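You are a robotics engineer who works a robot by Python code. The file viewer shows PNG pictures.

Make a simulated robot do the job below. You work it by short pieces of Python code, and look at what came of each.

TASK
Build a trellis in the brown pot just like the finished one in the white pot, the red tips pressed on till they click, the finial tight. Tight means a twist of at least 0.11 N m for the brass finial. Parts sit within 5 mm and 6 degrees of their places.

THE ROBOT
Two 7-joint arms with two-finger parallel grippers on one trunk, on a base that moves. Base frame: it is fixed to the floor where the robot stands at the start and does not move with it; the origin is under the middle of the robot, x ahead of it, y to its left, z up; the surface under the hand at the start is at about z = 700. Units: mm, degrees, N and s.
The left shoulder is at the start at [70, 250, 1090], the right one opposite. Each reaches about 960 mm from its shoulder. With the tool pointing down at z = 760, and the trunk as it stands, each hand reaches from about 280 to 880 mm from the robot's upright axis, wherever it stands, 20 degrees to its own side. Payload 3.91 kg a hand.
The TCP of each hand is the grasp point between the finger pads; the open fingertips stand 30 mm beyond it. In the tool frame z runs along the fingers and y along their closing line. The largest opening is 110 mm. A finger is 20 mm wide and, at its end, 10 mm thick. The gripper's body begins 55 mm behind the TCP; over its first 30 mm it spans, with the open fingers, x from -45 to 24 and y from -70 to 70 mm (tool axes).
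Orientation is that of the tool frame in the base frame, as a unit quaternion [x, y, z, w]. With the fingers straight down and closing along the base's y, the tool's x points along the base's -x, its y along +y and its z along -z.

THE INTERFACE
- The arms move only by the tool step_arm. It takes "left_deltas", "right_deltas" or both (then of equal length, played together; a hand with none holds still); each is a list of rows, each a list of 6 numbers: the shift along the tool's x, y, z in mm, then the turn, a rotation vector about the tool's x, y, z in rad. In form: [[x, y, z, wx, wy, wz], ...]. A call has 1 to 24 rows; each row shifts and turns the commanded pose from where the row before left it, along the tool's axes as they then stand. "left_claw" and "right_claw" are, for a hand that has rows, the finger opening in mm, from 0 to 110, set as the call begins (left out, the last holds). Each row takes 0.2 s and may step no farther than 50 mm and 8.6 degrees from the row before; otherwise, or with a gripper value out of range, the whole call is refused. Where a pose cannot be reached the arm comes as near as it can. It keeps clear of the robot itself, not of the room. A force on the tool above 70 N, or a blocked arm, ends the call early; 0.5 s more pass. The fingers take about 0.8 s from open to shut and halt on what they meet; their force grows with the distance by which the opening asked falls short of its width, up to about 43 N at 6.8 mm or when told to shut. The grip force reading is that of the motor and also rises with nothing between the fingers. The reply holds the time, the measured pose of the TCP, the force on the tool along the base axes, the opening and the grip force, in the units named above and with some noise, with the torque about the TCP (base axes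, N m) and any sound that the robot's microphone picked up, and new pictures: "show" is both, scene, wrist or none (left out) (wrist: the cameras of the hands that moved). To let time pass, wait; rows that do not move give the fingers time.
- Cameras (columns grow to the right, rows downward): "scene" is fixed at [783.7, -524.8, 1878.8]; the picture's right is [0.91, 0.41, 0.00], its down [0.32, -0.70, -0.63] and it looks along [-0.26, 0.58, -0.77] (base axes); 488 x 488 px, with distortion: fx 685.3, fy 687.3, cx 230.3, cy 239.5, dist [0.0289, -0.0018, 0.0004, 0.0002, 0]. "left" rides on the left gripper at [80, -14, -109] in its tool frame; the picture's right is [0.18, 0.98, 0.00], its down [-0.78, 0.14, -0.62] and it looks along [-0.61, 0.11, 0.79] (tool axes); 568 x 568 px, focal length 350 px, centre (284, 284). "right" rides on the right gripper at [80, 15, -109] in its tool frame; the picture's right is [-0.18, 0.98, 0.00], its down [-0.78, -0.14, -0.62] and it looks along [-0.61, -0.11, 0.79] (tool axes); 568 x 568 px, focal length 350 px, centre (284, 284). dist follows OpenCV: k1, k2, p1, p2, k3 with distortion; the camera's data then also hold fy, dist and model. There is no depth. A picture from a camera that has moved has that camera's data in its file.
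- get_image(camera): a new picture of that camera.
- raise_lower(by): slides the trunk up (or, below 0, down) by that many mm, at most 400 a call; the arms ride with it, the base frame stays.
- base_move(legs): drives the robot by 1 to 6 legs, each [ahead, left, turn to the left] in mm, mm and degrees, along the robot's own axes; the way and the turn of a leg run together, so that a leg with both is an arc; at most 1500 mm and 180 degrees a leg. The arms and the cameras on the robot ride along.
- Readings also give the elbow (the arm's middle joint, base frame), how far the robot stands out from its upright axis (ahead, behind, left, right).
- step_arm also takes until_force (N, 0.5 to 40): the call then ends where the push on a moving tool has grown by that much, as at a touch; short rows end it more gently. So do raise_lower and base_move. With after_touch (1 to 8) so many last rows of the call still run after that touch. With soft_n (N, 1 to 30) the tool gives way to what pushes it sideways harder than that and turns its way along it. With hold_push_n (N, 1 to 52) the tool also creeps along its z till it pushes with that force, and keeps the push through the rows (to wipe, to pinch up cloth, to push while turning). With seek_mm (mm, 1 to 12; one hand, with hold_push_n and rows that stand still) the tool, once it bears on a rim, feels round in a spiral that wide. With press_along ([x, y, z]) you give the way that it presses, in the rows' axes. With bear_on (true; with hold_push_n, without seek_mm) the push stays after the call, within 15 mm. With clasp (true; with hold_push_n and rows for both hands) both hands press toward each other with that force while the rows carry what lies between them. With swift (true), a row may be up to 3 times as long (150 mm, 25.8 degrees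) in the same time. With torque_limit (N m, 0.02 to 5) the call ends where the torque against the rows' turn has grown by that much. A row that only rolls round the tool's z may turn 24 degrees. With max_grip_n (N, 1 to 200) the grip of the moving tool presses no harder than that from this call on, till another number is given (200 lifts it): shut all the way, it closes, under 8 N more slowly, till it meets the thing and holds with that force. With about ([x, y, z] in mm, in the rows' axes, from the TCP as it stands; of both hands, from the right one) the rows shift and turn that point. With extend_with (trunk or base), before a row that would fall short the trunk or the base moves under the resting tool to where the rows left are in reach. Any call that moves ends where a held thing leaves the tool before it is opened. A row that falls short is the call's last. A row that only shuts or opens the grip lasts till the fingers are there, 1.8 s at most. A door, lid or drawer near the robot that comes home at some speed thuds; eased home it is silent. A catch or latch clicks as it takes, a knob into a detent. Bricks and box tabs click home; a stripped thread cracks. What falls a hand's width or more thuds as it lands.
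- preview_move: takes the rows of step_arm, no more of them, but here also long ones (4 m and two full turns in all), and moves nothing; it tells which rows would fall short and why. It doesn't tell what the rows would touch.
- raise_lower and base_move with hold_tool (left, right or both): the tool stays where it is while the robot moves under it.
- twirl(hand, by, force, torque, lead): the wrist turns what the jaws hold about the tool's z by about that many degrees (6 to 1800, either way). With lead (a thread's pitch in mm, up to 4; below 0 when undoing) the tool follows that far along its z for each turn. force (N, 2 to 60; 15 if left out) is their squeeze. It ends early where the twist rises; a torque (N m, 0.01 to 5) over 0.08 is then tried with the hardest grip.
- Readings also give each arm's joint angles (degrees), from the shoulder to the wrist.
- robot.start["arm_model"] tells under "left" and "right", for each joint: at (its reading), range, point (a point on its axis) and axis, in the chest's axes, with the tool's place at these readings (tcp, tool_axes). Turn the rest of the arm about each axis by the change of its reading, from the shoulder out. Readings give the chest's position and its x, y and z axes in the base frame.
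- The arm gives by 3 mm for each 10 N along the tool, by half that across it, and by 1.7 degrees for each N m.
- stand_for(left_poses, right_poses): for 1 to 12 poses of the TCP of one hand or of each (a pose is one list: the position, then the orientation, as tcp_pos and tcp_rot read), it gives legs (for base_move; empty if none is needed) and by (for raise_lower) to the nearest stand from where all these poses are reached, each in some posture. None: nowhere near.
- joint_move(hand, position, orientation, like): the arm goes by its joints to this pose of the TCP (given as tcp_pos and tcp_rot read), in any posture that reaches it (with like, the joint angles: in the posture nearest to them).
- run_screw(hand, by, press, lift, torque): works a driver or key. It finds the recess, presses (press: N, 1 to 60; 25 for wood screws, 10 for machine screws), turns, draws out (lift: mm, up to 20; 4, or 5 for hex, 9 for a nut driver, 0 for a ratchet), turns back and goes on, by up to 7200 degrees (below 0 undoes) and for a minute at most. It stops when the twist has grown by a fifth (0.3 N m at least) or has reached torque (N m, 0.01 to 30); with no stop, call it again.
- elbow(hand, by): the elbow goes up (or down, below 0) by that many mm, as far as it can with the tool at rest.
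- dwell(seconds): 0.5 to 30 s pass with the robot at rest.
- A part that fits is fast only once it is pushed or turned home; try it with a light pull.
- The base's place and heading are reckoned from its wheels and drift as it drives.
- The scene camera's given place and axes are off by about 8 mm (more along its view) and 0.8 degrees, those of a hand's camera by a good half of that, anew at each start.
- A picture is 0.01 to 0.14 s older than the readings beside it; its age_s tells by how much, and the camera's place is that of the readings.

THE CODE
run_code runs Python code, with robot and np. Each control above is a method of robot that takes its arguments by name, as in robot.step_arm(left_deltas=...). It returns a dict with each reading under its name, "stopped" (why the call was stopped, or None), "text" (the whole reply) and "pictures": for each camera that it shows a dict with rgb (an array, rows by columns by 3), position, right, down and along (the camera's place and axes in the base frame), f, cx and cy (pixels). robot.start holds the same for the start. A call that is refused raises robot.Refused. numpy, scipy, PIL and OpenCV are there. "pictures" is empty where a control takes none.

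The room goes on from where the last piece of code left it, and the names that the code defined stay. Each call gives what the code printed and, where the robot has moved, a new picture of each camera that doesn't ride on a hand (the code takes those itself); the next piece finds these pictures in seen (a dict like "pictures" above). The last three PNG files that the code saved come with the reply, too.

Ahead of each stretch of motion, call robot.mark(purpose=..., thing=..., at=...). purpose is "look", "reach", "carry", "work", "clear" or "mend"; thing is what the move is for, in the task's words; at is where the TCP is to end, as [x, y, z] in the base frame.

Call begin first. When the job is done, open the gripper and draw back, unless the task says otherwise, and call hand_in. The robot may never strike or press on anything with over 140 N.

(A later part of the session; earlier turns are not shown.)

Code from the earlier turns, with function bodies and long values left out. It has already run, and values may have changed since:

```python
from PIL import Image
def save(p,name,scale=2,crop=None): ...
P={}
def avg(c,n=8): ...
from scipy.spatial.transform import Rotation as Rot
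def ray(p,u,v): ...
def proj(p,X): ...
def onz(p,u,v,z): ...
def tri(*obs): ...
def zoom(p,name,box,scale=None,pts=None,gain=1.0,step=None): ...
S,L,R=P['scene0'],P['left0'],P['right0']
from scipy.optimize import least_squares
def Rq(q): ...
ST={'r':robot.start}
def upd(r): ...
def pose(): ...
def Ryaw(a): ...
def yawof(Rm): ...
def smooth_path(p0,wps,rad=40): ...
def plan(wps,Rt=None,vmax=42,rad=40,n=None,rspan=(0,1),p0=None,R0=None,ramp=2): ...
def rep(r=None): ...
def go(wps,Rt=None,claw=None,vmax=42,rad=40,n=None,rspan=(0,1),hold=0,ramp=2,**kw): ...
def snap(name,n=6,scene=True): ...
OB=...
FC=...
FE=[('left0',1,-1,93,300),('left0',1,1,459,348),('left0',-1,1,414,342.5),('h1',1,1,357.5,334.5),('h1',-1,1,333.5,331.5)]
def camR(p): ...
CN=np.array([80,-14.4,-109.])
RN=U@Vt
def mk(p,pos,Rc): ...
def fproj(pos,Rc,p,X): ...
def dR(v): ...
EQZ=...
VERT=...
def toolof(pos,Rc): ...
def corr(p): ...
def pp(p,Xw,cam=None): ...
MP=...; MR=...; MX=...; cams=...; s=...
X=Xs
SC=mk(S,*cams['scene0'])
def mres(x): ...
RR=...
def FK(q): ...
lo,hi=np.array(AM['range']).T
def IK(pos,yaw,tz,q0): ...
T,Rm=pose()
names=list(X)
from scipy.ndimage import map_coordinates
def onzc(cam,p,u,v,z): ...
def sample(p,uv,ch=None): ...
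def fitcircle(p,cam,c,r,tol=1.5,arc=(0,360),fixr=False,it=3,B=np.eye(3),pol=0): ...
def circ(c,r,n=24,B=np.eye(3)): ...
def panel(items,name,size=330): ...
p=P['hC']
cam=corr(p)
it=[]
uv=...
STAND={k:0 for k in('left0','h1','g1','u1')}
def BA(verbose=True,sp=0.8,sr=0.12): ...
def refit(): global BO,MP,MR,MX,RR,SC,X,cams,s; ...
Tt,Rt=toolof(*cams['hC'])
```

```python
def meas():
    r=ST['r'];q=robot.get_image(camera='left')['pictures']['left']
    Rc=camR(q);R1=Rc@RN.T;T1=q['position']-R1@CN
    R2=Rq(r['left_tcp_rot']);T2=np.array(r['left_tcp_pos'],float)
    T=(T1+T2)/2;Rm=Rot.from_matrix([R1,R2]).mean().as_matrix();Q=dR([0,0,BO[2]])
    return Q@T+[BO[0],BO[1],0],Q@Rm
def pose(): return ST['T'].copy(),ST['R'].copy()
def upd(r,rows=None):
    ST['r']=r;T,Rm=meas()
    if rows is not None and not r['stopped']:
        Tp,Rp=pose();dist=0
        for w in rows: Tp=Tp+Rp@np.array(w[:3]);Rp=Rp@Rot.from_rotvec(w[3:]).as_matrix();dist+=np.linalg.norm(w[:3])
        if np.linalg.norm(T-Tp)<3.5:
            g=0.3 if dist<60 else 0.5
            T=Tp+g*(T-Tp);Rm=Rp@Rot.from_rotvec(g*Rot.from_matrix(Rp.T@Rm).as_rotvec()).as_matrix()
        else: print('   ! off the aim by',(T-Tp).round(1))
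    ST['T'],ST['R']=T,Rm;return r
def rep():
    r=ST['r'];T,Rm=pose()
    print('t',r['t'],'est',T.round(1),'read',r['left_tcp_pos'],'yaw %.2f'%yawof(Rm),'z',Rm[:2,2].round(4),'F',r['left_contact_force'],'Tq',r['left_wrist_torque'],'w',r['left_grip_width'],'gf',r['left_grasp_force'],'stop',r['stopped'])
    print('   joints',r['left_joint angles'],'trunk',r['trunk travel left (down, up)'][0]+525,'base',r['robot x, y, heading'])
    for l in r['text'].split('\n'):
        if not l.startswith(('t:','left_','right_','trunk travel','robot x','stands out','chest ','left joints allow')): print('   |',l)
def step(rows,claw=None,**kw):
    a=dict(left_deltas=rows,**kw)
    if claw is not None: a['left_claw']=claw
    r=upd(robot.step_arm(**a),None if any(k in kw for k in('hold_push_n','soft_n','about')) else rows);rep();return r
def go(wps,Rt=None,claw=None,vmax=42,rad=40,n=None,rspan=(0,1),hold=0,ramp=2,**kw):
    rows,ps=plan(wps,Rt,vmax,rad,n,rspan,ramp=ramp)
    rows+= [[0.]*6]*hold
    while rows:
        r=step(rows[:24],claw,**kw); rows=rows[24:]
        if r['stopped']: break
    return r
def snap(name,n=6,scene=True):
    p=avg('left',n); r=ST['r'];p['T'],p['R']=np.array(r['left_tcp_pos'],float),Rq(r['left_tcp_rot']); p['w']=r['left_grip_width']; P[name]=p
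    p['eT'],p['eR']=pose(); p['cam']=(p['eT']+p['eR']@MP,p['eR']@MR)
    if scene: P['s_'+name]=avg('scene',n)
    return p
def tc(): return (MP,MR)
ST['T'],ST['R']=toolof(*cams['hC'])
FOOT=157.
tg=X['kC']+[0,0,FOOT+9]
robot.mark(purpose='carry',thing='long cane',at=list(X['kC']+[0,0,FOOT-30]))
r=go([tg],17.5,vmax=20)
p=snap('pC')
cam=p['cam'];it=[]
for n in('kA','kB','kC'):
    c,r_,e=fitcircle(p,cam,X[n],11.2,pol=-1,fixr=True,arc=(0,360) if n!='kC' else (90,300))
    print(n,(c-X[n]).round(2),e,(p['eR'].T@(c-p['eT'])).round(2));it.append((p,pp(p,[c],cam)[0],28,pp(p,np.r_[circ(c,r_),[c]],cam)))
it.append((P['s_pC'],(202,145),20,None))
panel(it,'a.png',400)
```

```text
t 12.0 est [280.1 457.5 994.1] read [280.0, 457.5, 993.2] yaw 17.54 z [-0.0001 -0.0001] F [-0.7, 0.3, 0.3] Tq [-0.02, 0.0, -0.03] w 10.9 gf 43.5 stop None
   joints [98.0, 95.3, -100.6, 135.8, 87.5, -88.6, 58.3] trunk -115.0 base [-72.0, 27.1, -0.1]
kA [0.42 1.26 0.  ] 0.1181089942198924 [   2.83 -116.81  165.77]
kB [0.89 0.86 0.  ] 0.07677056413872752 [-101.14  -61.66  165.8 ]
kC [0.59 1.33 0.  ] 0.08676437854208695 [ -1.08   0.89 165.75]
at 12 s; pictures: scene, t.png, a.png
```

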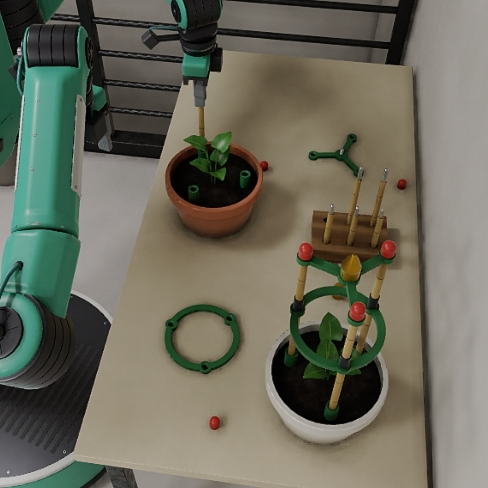

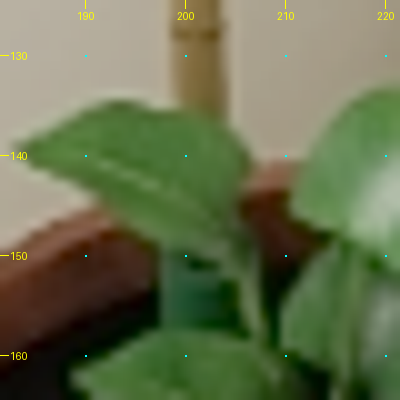

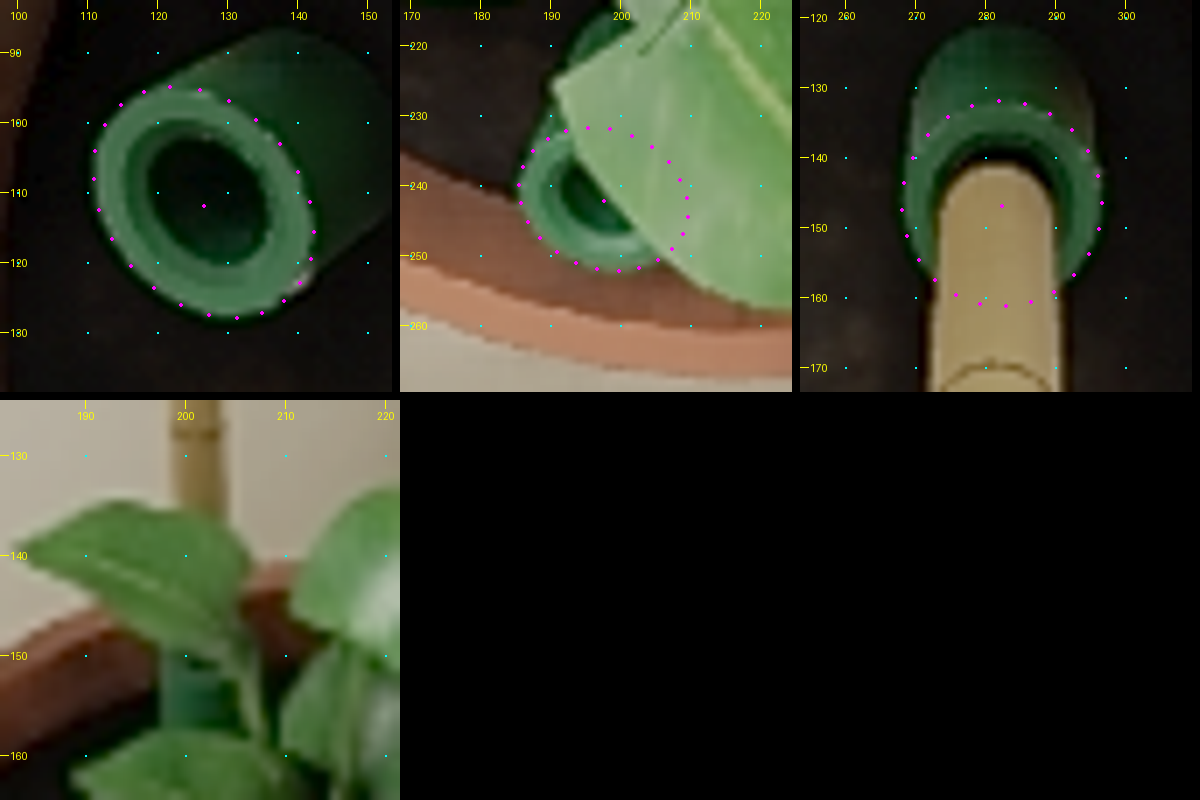

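```python
robot.mark(purpose='work',thing='long cane into its socket',at=list(X['kC']+[0,0,FOOT-30]))
rows=[[-1.2,0.8,4,0,0,0]]+[[0,0,5,0,0,0]]*6+[[0,0,3,0,0,0]]*5
r=step(rows,until_force=10)
p=snap('iC')
zoom(p,'a.png',(200,100,360,340),4,gain=1.5)
```

```text
t 15.0 est [279.9 458.7 952.6] read [280.8, 458.5, 953.3] yaw 17.64 z [-0.0018 -0.0003] F [-0.9, 0.0, 1.4] Tq [0.0, 0.07, -0.04] w 10.9 gf 43.3 stop stopped in row 12 (left hand): the force on the tool changed by as much as was asked; the commanded pose now lies on the row's line, as far along as the tool got
   joints [92.8, 94.5, -103.8, 134.8, 82.0, -82.4, 58.5] trunk -112.0 base [-71.9, 27.1, -0.1]
   | stopped in row 12 (left hand): the force on the tool changed by as much as was asked; the commanded pose now lies on the row's line, as far along as the tool got
at 15 s; pictures: scene, a.png
```

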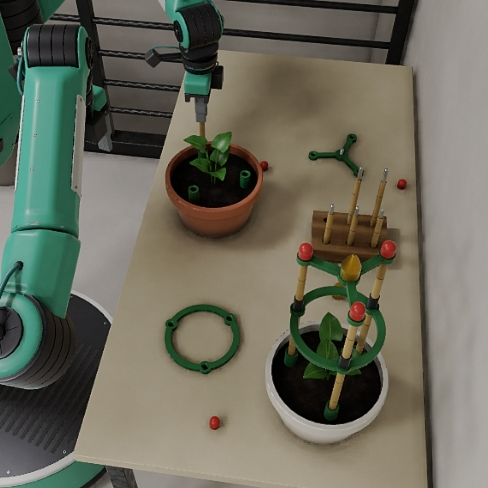

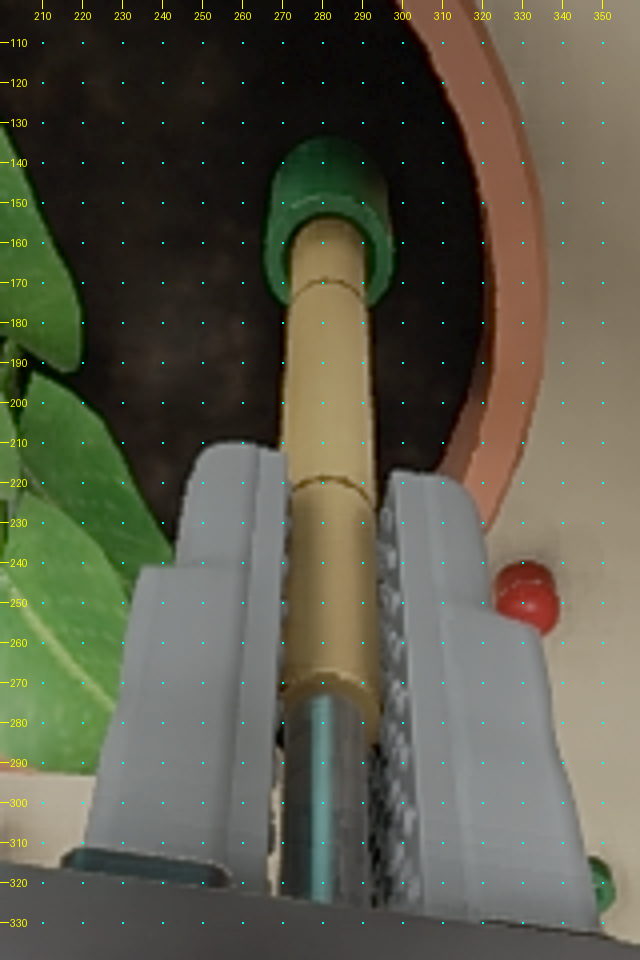

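```python
s_=least_squares(mres,[700,130,-1,830,960,1070,1090]);print(RR,s_.x.round(1),np.abs(s_.fun).max())
cx,cy,a=s_.x[:3]
MOD=[np.array([cx+RR*np.cos(a+k*2*np.pi/3),cy+RR*np.sin(a+k*2*np.pi/3)]) for k in range(3)]
def zon(xy,u,v,cam=None,p=None):
    o,d=ray(SC if cam is None else mk(p,*cam),u,v);t=((np.array(xy)-o[:2])@d[:2])/(d[:2]@d[:2]);return (o+t*d)[2]
def front(xy,r): 
    d=SC['position'][:2]-xy;return xy+r*d/np.linalg.norm(d)
m=MOD[0]
for n,r_,uv in[('socket top front',11.2,(331.3,412)),('cane in socket',6.3,(332,409.6)),('node1',6,(333.8,402)),('node2',6,(337.8,382.8)),('boss bottom front',12,(341.8,373.5)),('boss top front',12,(342.8,371)),('ferrule bottom',7.5,(343,368.3)),('ferrule top',7.5,(345.3,358.8)),('node3',6,(349.7,339.8)),('cap bottom',12,(355,325.7)),('tip bottom',9.5,(356,320.6))]:
    print(n,round(zon(front(m,r_),*uv),1))
p=P['iC']
for n,uv in dict(node1=(281,169.3),node2=(281,218.5),sh=(281,266.5)).items():
    o,d=ray(mk(p,*tc()),*uv);t=(6-o[0])/d[0];print(n,(o+t*d).round(1),p['eT'][2]-(o+t*d)[2])
```

```text
67.93561774268636 [ 7.0690e+02  5.5000e+01 -1.1000e+00  8.3410e+02  9.7420e+02  1.1081e+03
  1.1247e+03] 0.6530571016475051
socket top front 834.7
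cane in socket 833.8
node1 861.0
node2 926.3
boss bottom front 968.5
boss top front 976.5
ferrule bottom 976.3
ferrule top 1004.6
node3 1055.2
cap bottom 1102.4
tip bottom 1111.0
node1 [ 6.  -1.3 97.6] 854.9949437747656
node2 [ 6.  -1.1 33.4] 919.237461648472
sh [ 6.  -1.  -5.9] 958.4961686475827
at 15 s; pictures: none, as the robot has not moved
```

```python
ph=mk(P['hC'],*cams['hC'])
for a,b in[((158,175),(222,180.5)),((205,92),(183,139.5)),((218,90),(188.5,162))]: print('leaf',tri((ph,*a),(SC,*b)))
def grip(w,**kw): return step([[0.]*6],w,**kw)
T,_=pose()
robot.mark(purpose='clear',thing='long cane',at=list(T+[0,0,90]))
grip(40)
tg=np.array([*X['L2sh'][:2],865.])
robot.mark(purpose='reach',thing='second long cane',at=list(tg))
r=go([T+[0,0,115],tg+[0,0,125],tg],17.5,rad=45)
p=snap('g2')
zoom(p,'a.png',(160,60,400,340),4,pts=np.r_[fproj(MP,MR,p,[[0,0,z] for z in range(-20,170,10)]),pp(p,[X[n] for n in('hL1','hS1','hS2','S1','S2')],p['cam'])],gain=1.3)
zoom(P['s_g2'],'b.png',(150,70,280,245),6,gain=1.6)
```

```text
leaf (array([367.2, 371.7, 849.4]), [0.6, 0.6])
leaf (array([268.6, 392.7, 908.9]), [0.9, 0.9])
leaf (array([277.3, 395.1, 845.5]), [0.1, 0.1])
t 15.6 est [280.1 458.4 952.5] read [281.3, 457.5, 952.3] yaw 17.63 z [-0.0021 -0.001 ] F [0.1, -0.1, 0.6] Tq [-0.01, -0.03, -0.03] w 39.7 gf 0.1 stop None
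   joints [92.8, 94.4, -103.8, 134.7, 82.1, -82.4, 58.5] trunk -112.0 base [-71.9, 27.1, -0.1]
t 19.2 est [627.8 466.  863.9] read [628.9, 464.3, 863.5] yaw 17.55 z [-0.0016 -0.0014] F [-0.6, -0.4, -0.3] Tq [0.02, -0.01, 0.06] w 39.7 gf 0.0 stop None
   joints [81.1, 47.5, -97.8, 66.1, 90.3, -74.3, 36.7] trunk -112.0 base [-71.9, 27.1, -0.1]
at 19 s; pictures: scene, a.png, b.png
```

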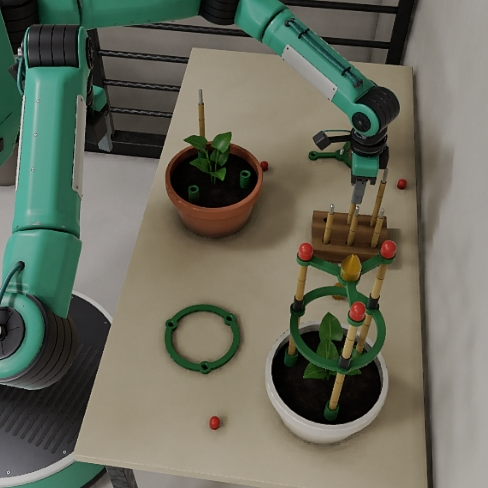

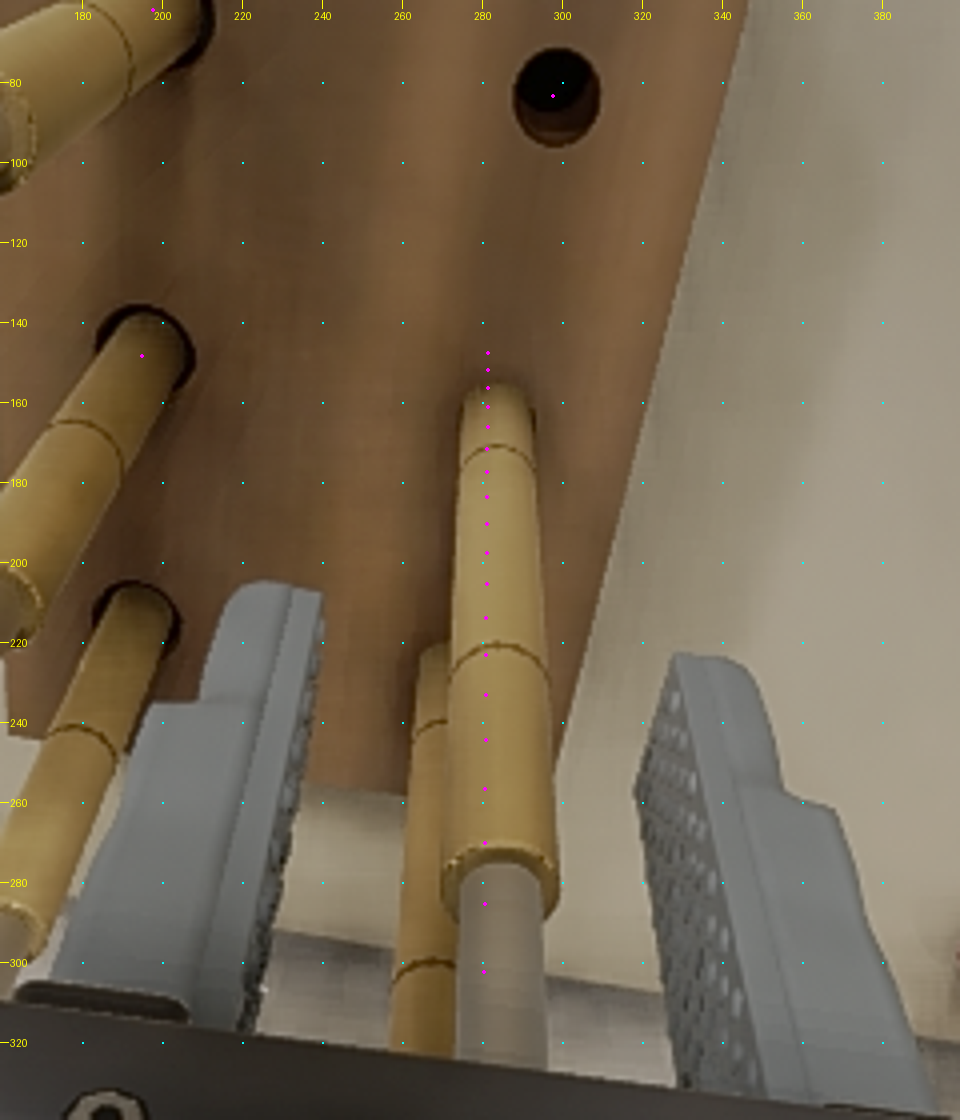

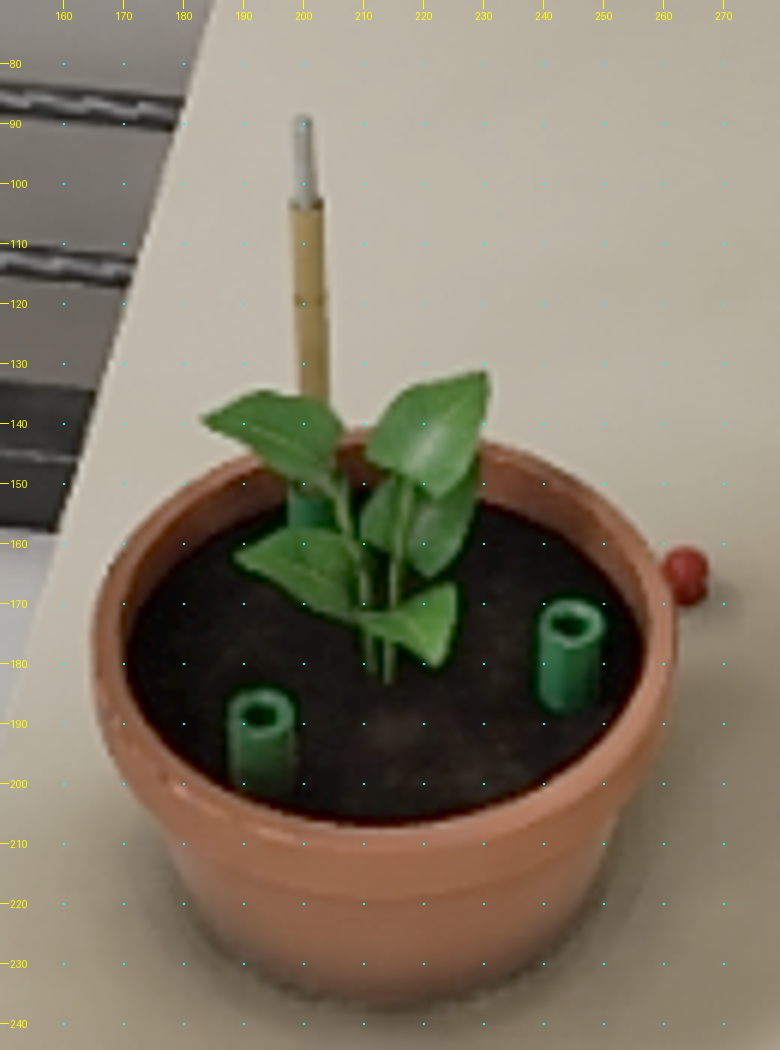

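```python
Z=[0.]*6
step([[-0.3,1.4,0,0,0,0],Z,Z,Z],0)
T,_=pose();FOOT=157-(865-T[2])
tg=X['kA']+[0,0,FOOT+9]
robot.mark(purpose='carry',thing='second long cane',at=list(X['kA']+[0,0,FOOT-33]))
r=go([T+[0,0,120],(440,385,1050),[*tg[:2],1055],tg],17.5,rad=[60,60,35])
def sockcheck(name,n):
    p=snap(name);cam=p['cam'];it=[];out={}
    for k in('kA','kB','kC'):
        uv=pp(p,[X[k]],cam)[0]
        if not(20<uv[0]<548 and 20<uv[1]<300): continue
        c,r_,e=fitcircle(p,cam,X[k],11.2,pol=-1,fixr=True,arc=(0,360) if k!=n else (90,300))
        out[k]=p['eR'].T@(c-p['eT'])
        print(k,(c-X[k]).round(2),round(e,2),out[k].round(2));it.append((p,uv,28,pp(p,np.r_[circ(c,r_),[c]],cam)))
    it.append((p,(281,190),66,fproj(MP,MR,p,[[0,0,z] for z in range(-20,170,10)])))
    it.append((P['s_'+name],proj(SC,X[n])-[0,8],20,None))
    panel(it,'a.png',400);return out
def footfit(p,z,r=6.):
    c,r_,e=fitcircle(p,tc(),[0,0,z],r,tol=1.5,arc=(-75,75),fixr=True,pol=-1);return c,e
o=sockcheck('pA','kA')
print('foot now',footfit(P['pA'],FOOT-1),'first',footfit(P['pC'],156))
```

```text
t 20.1 est [627.8 467.3 864. ] read [629.7, 467.0, 864.5] yaw 17.57 z [-0.0022 -0.0018] F [-0.4, 1.0, 0.0] Tq [0.04, 0.0, 0.0] w 10.7 gf 42.4 stop None
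   joints [81.1, 47.5, -97.8, 65.8, 90.4, -74.4, 36.3] trunk -112.0 base [-71.9, 27.1, -0.1]
t 23.3 est [311.6 344.9 993. ] read [312.2, 347.3, 993.3] yaw 17.43 z [-0.0006 -0.0004] F [-0.3, -0.2, -0.3] Tq [0.01, 0.02, 0.0] w 10.7 gf 42.5 stop None
   joints [92.6, 75.3, -96.5, 137.9, 87.4, -86.8, 79.9] trunk -112.0 base [-71.9, 27.1, -0.1]
kA [0.66 0.33 0.  ] 0.14 [ -1.08  -0.92 164.72]
kB [-2.92  1.21  0.  ] 0.1 [-101.46   56.87  164.68]
kC [0.39 0.13 0.  ] 0.15 [ -4.26 116.67 164.67]
foot now (array([ 7.66393125e-01, -4.78357367e-02,  1.54967804e+02]), 0.07333149333590777) first (array([2.72499517e-01, 1.02890912e-01, 1.56000000e+02]), 0.09937732711878262)
at 23 s; pictures: scene, t.png, a.png
```

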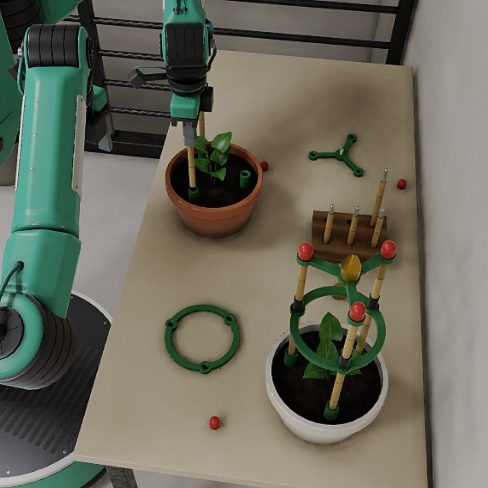

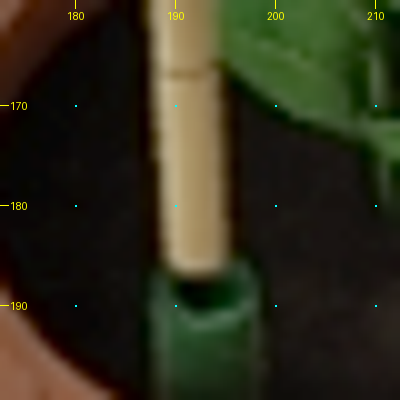

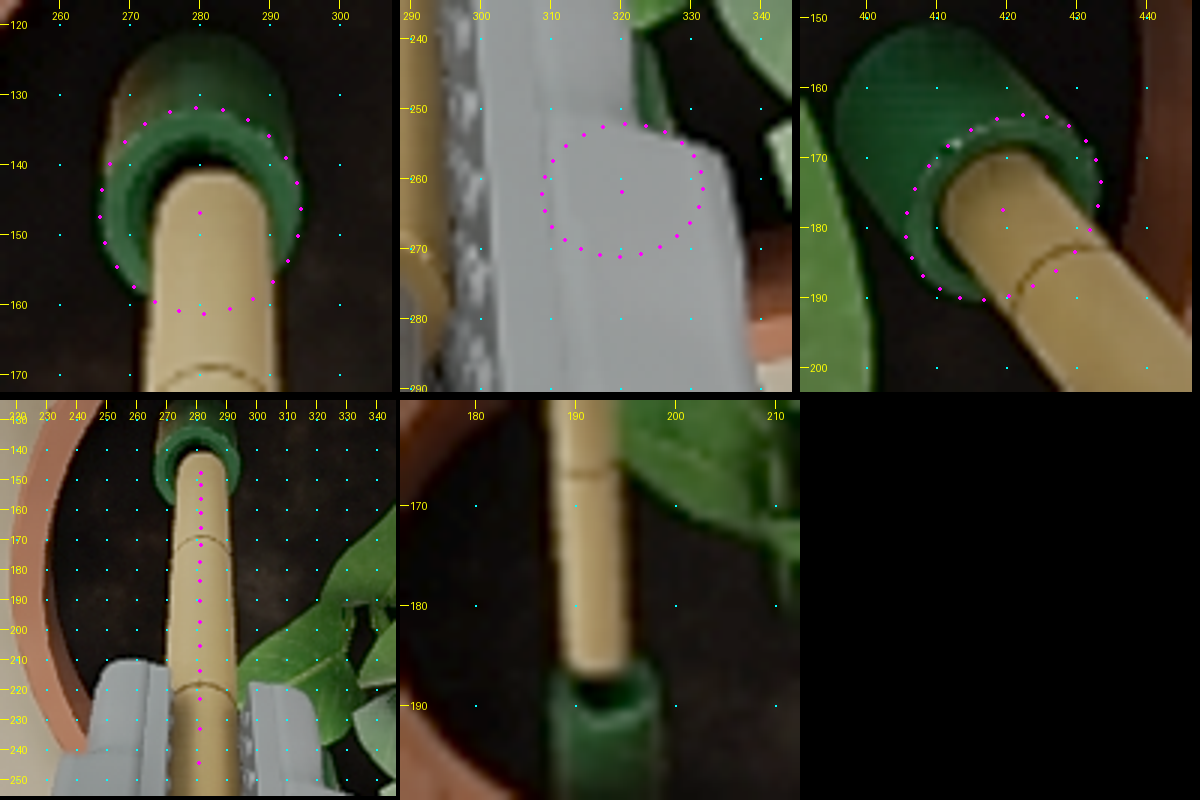

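```python
robot.mark(purpose='work',thing='second long cane into its socket',at=list(X['kA']+[0,0,FOOT-33]))
r=step([[-1.6,-0.9,4,0,0,0]]+[[0,0,5,0,0,0]]*6+[[0,0,3,0,0,0]]*6,until_force=10)
T,_=pose();print('depth',828.3-(T[2]-FOOT))
p=snap('iA')
if 828.3-(T[2]-FOOT)>30:
    robot.mark(purpose='clear',thing='second long cane',at=list(T+[0,0,90]))
    grip(40)
    tg=np.array([*X['L3sh'][:2],865.])+[0,0.7,0.7]
    robot.mark(purpose='reach',thing='third long cane',at=list(tg))
    r=go([T+[0,0,115],tg+[0,0,125],tg],17.5,rad=45)
    p=snap('g3')
    zoom(p,'a.png',(160,60,400,340),4,pts=np.r_[fproj(MP,MR,p,[[0,0,z] for z in range(-20,170,10)]),pp(p,[X[n] for n in('hL1','hS1','hS2','S1','S2')],p['cam'])],gain=1.3)
    zoom(P['s_g3'],'b.png',(150,70,280,245),6,gain=1.6)
```

```text
t 26.3 est [313.4 344.2 950.8] read [313.6, 344.9, 950.4] yaw 17.33 z [-0.0022  0.0004] F [0.0, 0.1, 0.7] Tq [-0.03, 0.12, 0.01] w 10.7 gf 42.6 stop stopped in row 13 (left hand): the force on the tool changed by as much as was asked; the commanded pose now lies on the row's line, as far along as the tool got
   joints [88.8, 74.2, -100.9, 136.6, 80.9, -82.0, 80.4] trunk -115.0 base [-71.9, 27.1, -0.1]
   | stopped in row 13 (left hand): the force on the tool changed by as much as was asked; the commanded pose now lies on the row's line, as far along as the tool got
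depth 33.5096333169148
t 26.9 est [313.4 344.5 950.5] read [314.3, 344.7, 950.8] yaw 17.32 z [-0.0024  0.0004] F [-0.2, -0.2, -0.4] Tq [0.0, -0.01, -0.02] w 39.6 gf 0.1 stop None
   joints [88.8, 74.2, -100.9, 136.5, 80.9, -82.0, 80.2] trunk -115.0 base [-71.9, 27.1, -0.1]
t 30.8 est [675.5 483.3 866.1] read [676.2, 483.8, 868.0] yaw 17.39 z [ 0.0006 -0.0005] F [0.3, 0.0, -0.5] Tq [-0.06, 0.02, 0.03] w 39.6 gf 0.1 stop None
   joints [80.5, 39.9, -96.1, 49.5, 92.2, -75.6, 27.0] trunk -115.0 base [-71.9, 27.1, -0.1]
at 31 s; pictures: scene, a.png, b.png
```

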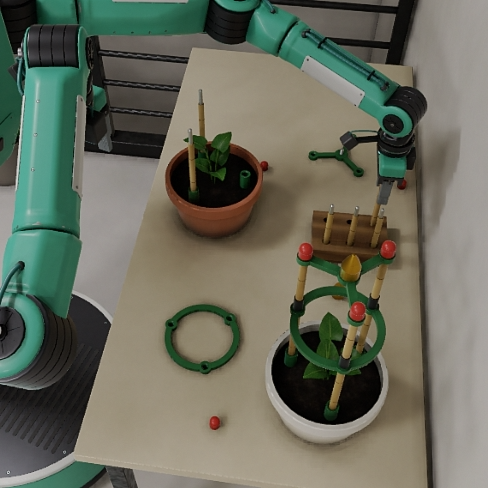

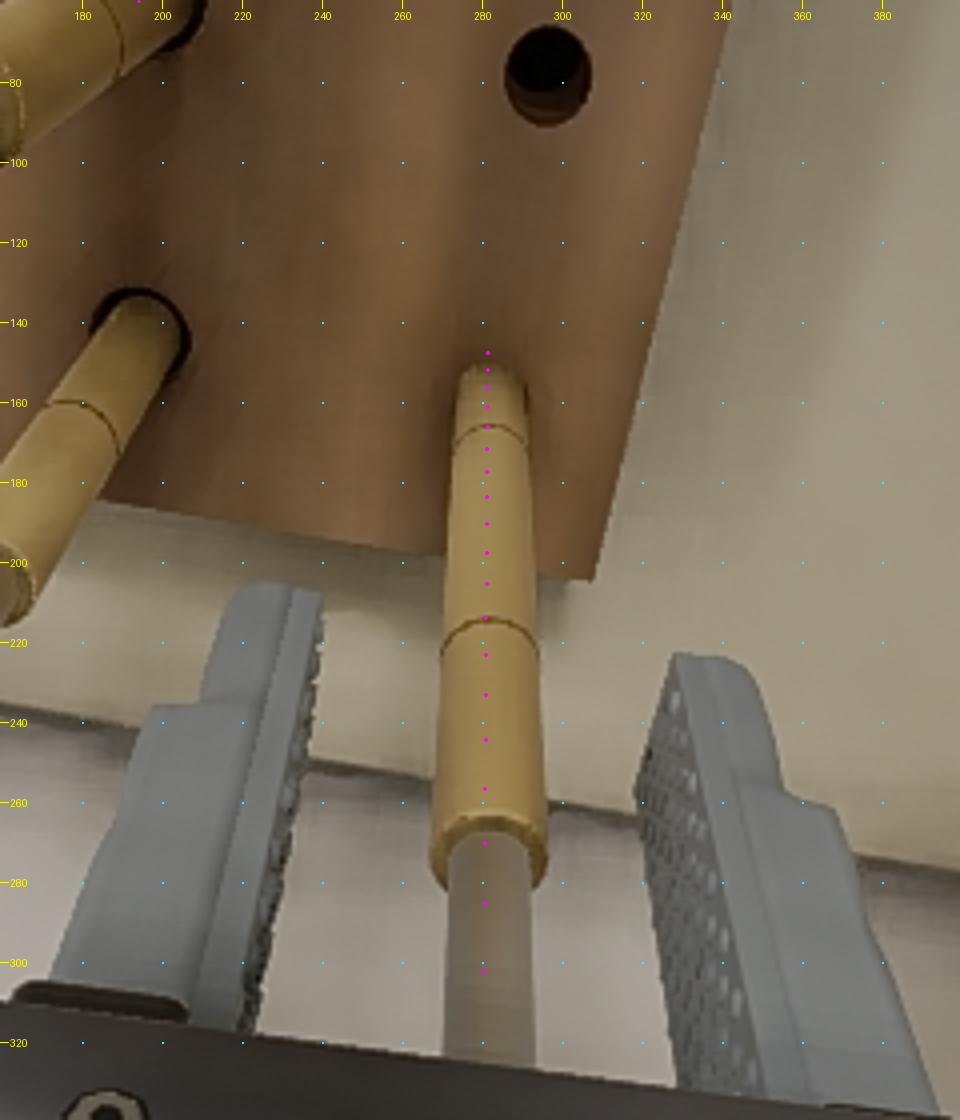

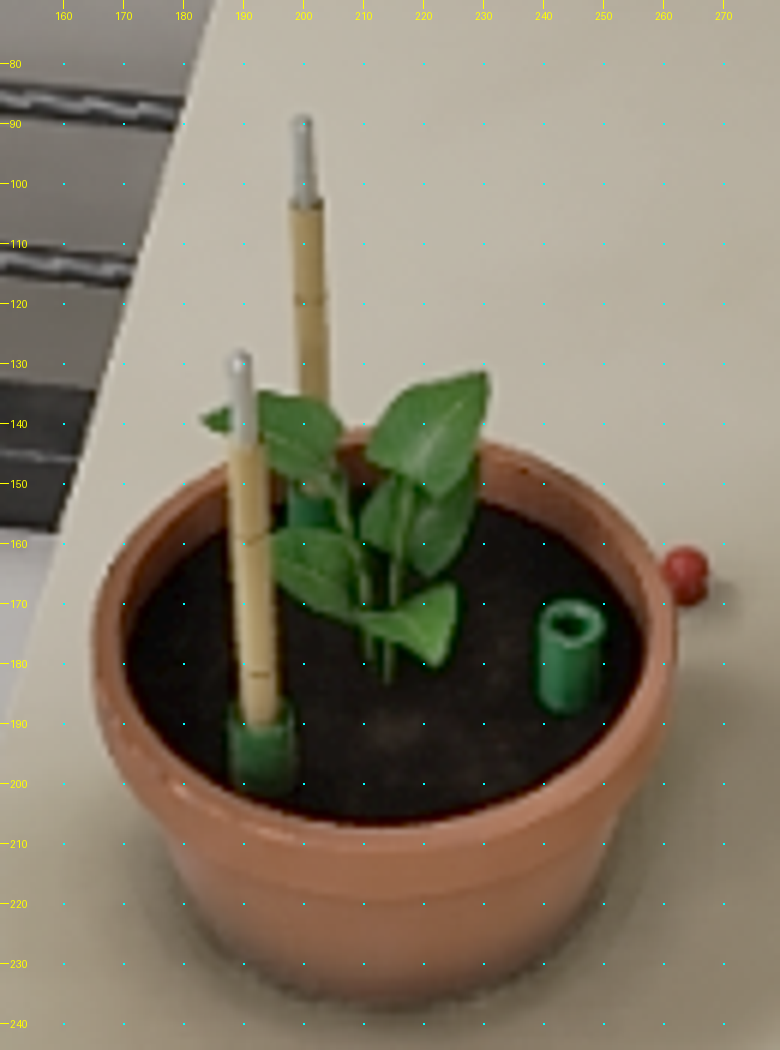

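```python
step([[1.2,0.2,0,0,0,0],Z,Z,Z],0)
T,_=pose();FOOT=157-(865-T[2])
tg=X['kB']+[0.5,0,FOOT+9]
robot.mark(purpose='carry',thing='third long cane',at=list(X['kB']+[0,0,FOOT-33]))
r=go([T+[0,0,130],[*tg[:2],1050],tg],17.5,rad=[70,40])
o=sockcheck('pB','kB')
print('foot now',footfit(P['pB'],FOOT-1))
```

```text
t 31.8 est [674.4 483.4 866.4] read [675.7, 484.2, 868.3] yaw 17.36 z [ 0.0007 -0.0008] F [-0.5, 0.1, -0.2] Tq [0.0, -0.02, -0.02] w 10.6 gf 43.0 stop None
   joints [80.5, 40.0, -96.0, 49.6, 92.2, -75.7, 26.9] trunk -115.0 base [-71.9, 27.1, -0.1]
t 34.9 est [394.9 428.2 995. ] read [395.9, 427.6, 994.7] yaw 17.38 z [ 0.0007 -0.0008] F [-0.1, -0.1, 0.3] Tq [0.02, -0.01, 0.01] w 10.6 gf 43.2 stop None
   joints [91.5, 76.9, -94.6, 120.4, 88.5, -87.0, 60.8] trunk -115.0 base [-71.9, 27.1, -0.1]
kB [-0.93  0.94  0.  ] 0.11 [  1.32   1.65 166.77]
foot now (array([  2.25483829,   0.20682617, 157.36254612]), 0.0728247726582111)
at 35 s; pictures: scene, t.png, a.png
```

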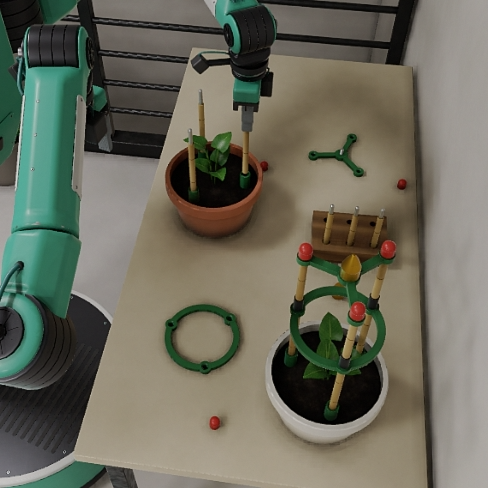

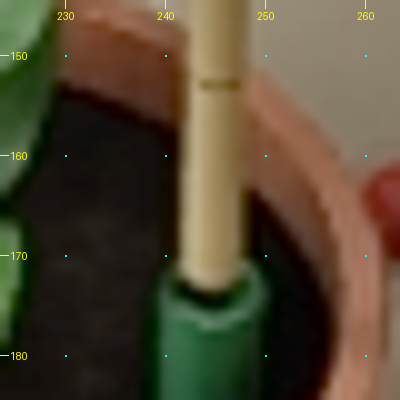

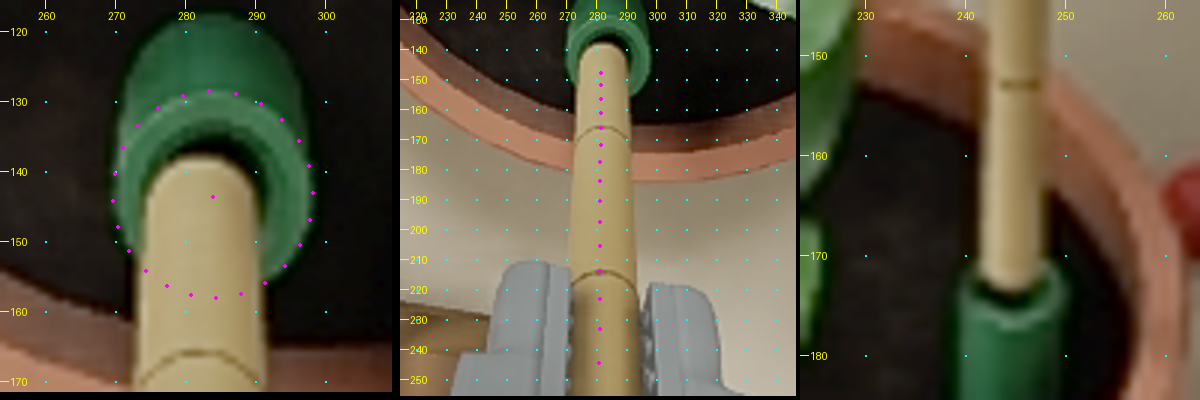

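```python
robot.mark(purpose='work',thing='third long cane into its socket',at=list(X['kB']+[0,0,FOOT-33]))
r=step([[-0.8,1.4,4,0,0,0]]+[[0,0,5,0,0,0]]*6+[[0,0,3,0,0,0]]*6,until_force=10)
T,_=pose();print('depth',828.3-(T[2]-FOOT))
p=snap('iB')
RC=(X['ringA']+X['ringB']+X['ringC'])/3
def ang(v): return np.degrees(np.arctan2(v[1],v[0]))
def e2(a): return np.array([np.cos(np.radians(a)),np.sin(np.radians(a)),0])
ra=np.mean([ang(X['ringB']-RC),ang(X['ringC']-RC)+120,ang(X['ringA']-RC)%360-120])+60
g=RC+68*e2(ra);print(RC,ra,g)
if 828.3-(T[2]-FOOT)>30:
    robot.mark(purpose='clear',thing='third long cane',at=list(T+[0,0,90]))
    grip(40)
    tg=np.array([*g[:2],815.])
    wps=[T+[0,0,110],(455,290,1000),(*g[:2],880),tg]
    rows,ps=plan(wps,ra-90,rad=[35,80,50]);pv=robot.preview_move(left_deltas=rows)['text'];print(pv)
    if 'every row' in pv:
        robot.mark(purpose='reach',thing='ring',at=[*g[:2],731])
        r=go(wps,ra-90,rad=[35,80,50],rspan=(0.2,0.9))
        p=snap('hR')
        zoom(p,'a.png',(0,0,400,340),3,pts=pp(p,[X[n] for n in('ringA','ringB','ringC')],p['cam']),gain=1.3)
        zoom(P['s_hR'],'b.png',(150,70,280,245),6,gain=1.6)
```

```text
t 37.9 est [394.  428.7 953.2] read [394.5, 428.5, 953.0] yaw 17.61 z [ 0.004  -0.0008] F [-0.1, -0.8, 1.6] Tq [-0.11, 0.11, -0.01] w 10.6 gf 43.3 stop stopped in row 13 (left hand): the force on the tool changed by as much as was asked; the commanded pose now lies on the row's line, as far along as the tool got
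   joints [88.3, 76.5, -98.0, 119.6, 84.5, -81.6, 61.0] trunk -117.0 base [-71.9, 27.1, -0.1]
   | stopped in row 13 (left hand): the force on the tool changed by as much as was asked; the commanded pose now lies on the row's line, as far along as the tool got
depth 33.458558147521444
[445.02861272  93.51144192 707.85162844] 120.56968485647437 [410.4447697  152.06020623 707.85162844]
t 38.5 est [394.6 428.7 953.1] read [396.7, 429.2, 953.2] yaw 17.60 z [ 0.0033 -0.0011] F [0.4, 0.1, -0.4] Tq [0.01, -0.01, -0.01] w 39.8 gf 0.0 stop None
   joints [88.2, 76.5, -97.9, 119.4, 84.6, -81.6, 60.9] trunk -117.0 base [-71.9, 27.1, -0.1]
every row is in reach
t 41.8 est [410.7 152.8 814.1] read [411.6, 152.8, 814.3] yaw 30.45 z [-0.0025  0.002 ] F [0.2, 0.5, 0.1] Tq [0.0, -0.01, 0.03] w 39.8 gf 0.1 stop None
   joints [74.6, 35.4, -103.2, 110.3, 69.9, -74.4, 109.6] trunk -117.0 base [-72.0, 27.1, -0.1]
at 42 s; pictures: scene, a.png, b.png
```

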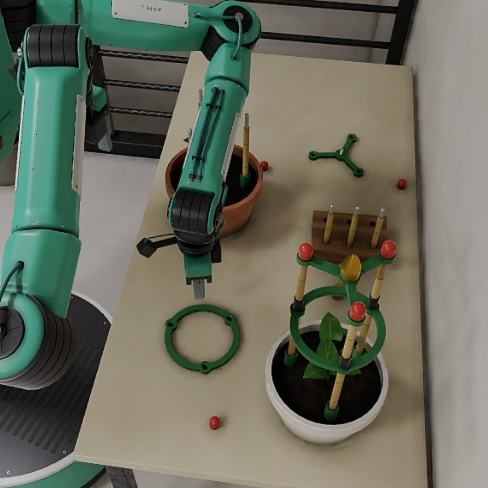

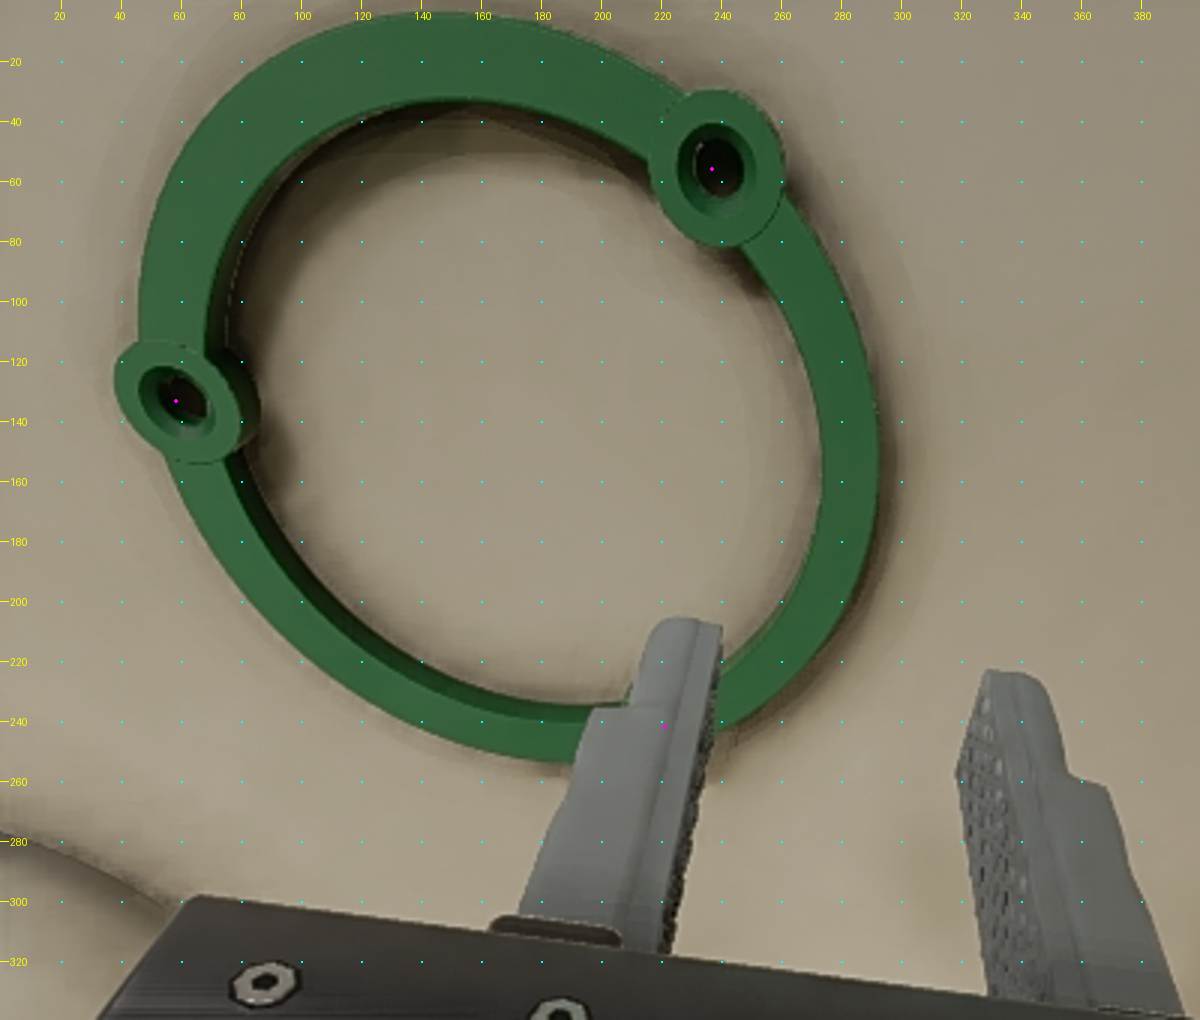

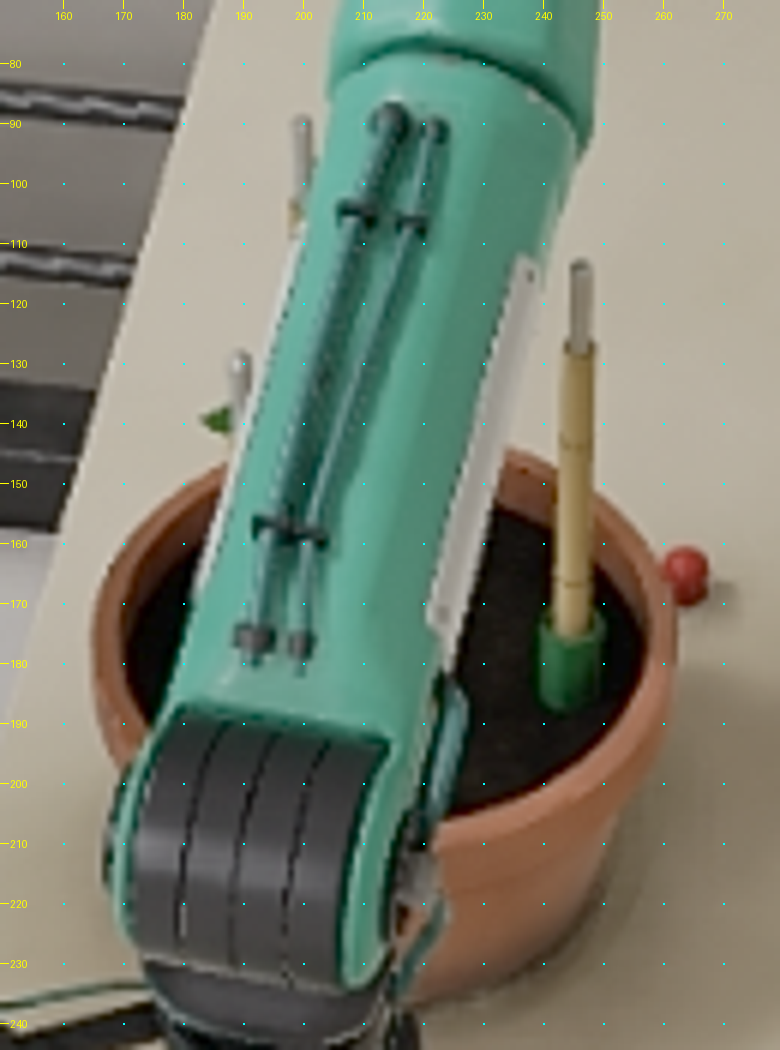

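```python
r=ST['r'];print(r['left_elbow'],r['chest position'],r['right_elbow'],r['right_tcp_pos'],r['right_joint angles'])
def links(q,chest=None):
    r=ST['r'];ch=np.array(r['chest position'] if chest is None else chest,float);A=np.array(r['chest axes']).T
    t,Rm,pts=FK(q);return ch+pts@A.T,ch+A@t
def segd(a,b,c,d):
    t=np.linspace(0,1,41)[:,None];p=a+(b-a)*t;u=d-c;s=np.clip((p-c)@u/(u@u),0,1)[:,None];return np.linalg.norm(p-c-u*s,axis=1).min()
TOP=[996]
def clear(q,chest=None):
    pts,t=links(q,chest);o={}
    for n in('kA','kB','kC'):
        a,b=X[n],np.array([*X[n][:2],TOP[0]])
        o[n]=(round(segd(pts[1],pts[3],a,b)),round(min(segd(pts[3],pts[4],a,b),segd(pts[4],pts[5],a,b))))
    return o
q=np.array(r['left_joint angles']);pts,t=links(q);print(pts.round(),clear(q))
def IK2(pos,yaw,q0,chest=None,ez=None):
    Rt=Ryaw(yaw)
    def f(q):
        pts,t=links(q,chest);R_=FK(q)[1]
        return np.r_[t-pos,200*Rot.from_matrix(R_.T@Rt).as_rotvec(),0.02*(q-q0),0 if ez is None else 0.3*(pts[3,2]-ez)]
    s=least_squares(f,np.clip(q0,lo+1.1,hi-1.1),bounds=(lo+1,hi-1));return s.x,np.abs(s.fun[:6]).max().round(1)
for ez in(None,1050,1100,1150,1200,1250):
    q2,e=IK2(np.array([410,152,733.]),30.5,q,ez=ez);print(ez,q2.round(),e,links(q2)[0][3].round(),clear(q2))
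zoom(P['s_hR'],'a.png',(0,0,330,330),3,pts=proj(SC,np.r_[pts,[pts[4]+(pts[5]-pts[4])*k/5 for k in range(5)]]))
```

```text
[324.4, 495.9, 1116.5] [-64.4, 30.9, 1208.5] [396.7, -257.8, 1212.2] [276.0, 64.9, 1152.6] [89.4, 8.0, -66.4, 120.9, -78.0, 110.5, -65.1]
[[   2.  203. 1209.]
 [   2.  279. 1209.]
 [  97.  348. 1183.]
 [ 326.  494. 1115.]
 [ 366.  388. 1076.]
 [ 411.  150. 1007.]
 [ 411.  150.  952.]] {'kA': (181, 91), 'kB': (152, 94), 'kC': (130, 120)}
None [  68.   33. -106.  102.   64.  -68.  108.] 0.0 [ 321.  479. 1072.] {'kA': (148, 57), 'kB': (117, 60), 'kC': (88, 80)}
1050 [  63.   34. -100.  102.   62.  -71.  106.] 0.0 [ 307.  484. 1050.] {'kA': (143, 48), 'kB': (117, 60), 'kC': (65, 57)}
1100 [  73.   31. -114.  102.   67.  -63.  110.] 0.0 [ 337.  469. 1100.] {'kA': (156, 71), 'kB': (126, 72), 'kC': (117, 110)}
1150 [  83.   26. -127.  102.   72.  -53.  115.] 0.0 [ 363.  441. 1150.] {'kA': (178, 101), 'kB': (158, 109), 'kC': (170, 163)}
1200 [  91.   19. -139.  102.   78.  -42.  119.] 0.0 [ 385.  397. 1200.] {'kA': (208, 133), 'kB': (206, 156), 'kC': (224, 216)}
1250 [  95.   14. -146.  103.   81.  -36.  121.] 1.8 [ 393.  365. 1228.] {'kA': (228, 152), 'kB': (240, 184), 'kC': (255, 245)}
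at 42 s; pictures: a.png
```

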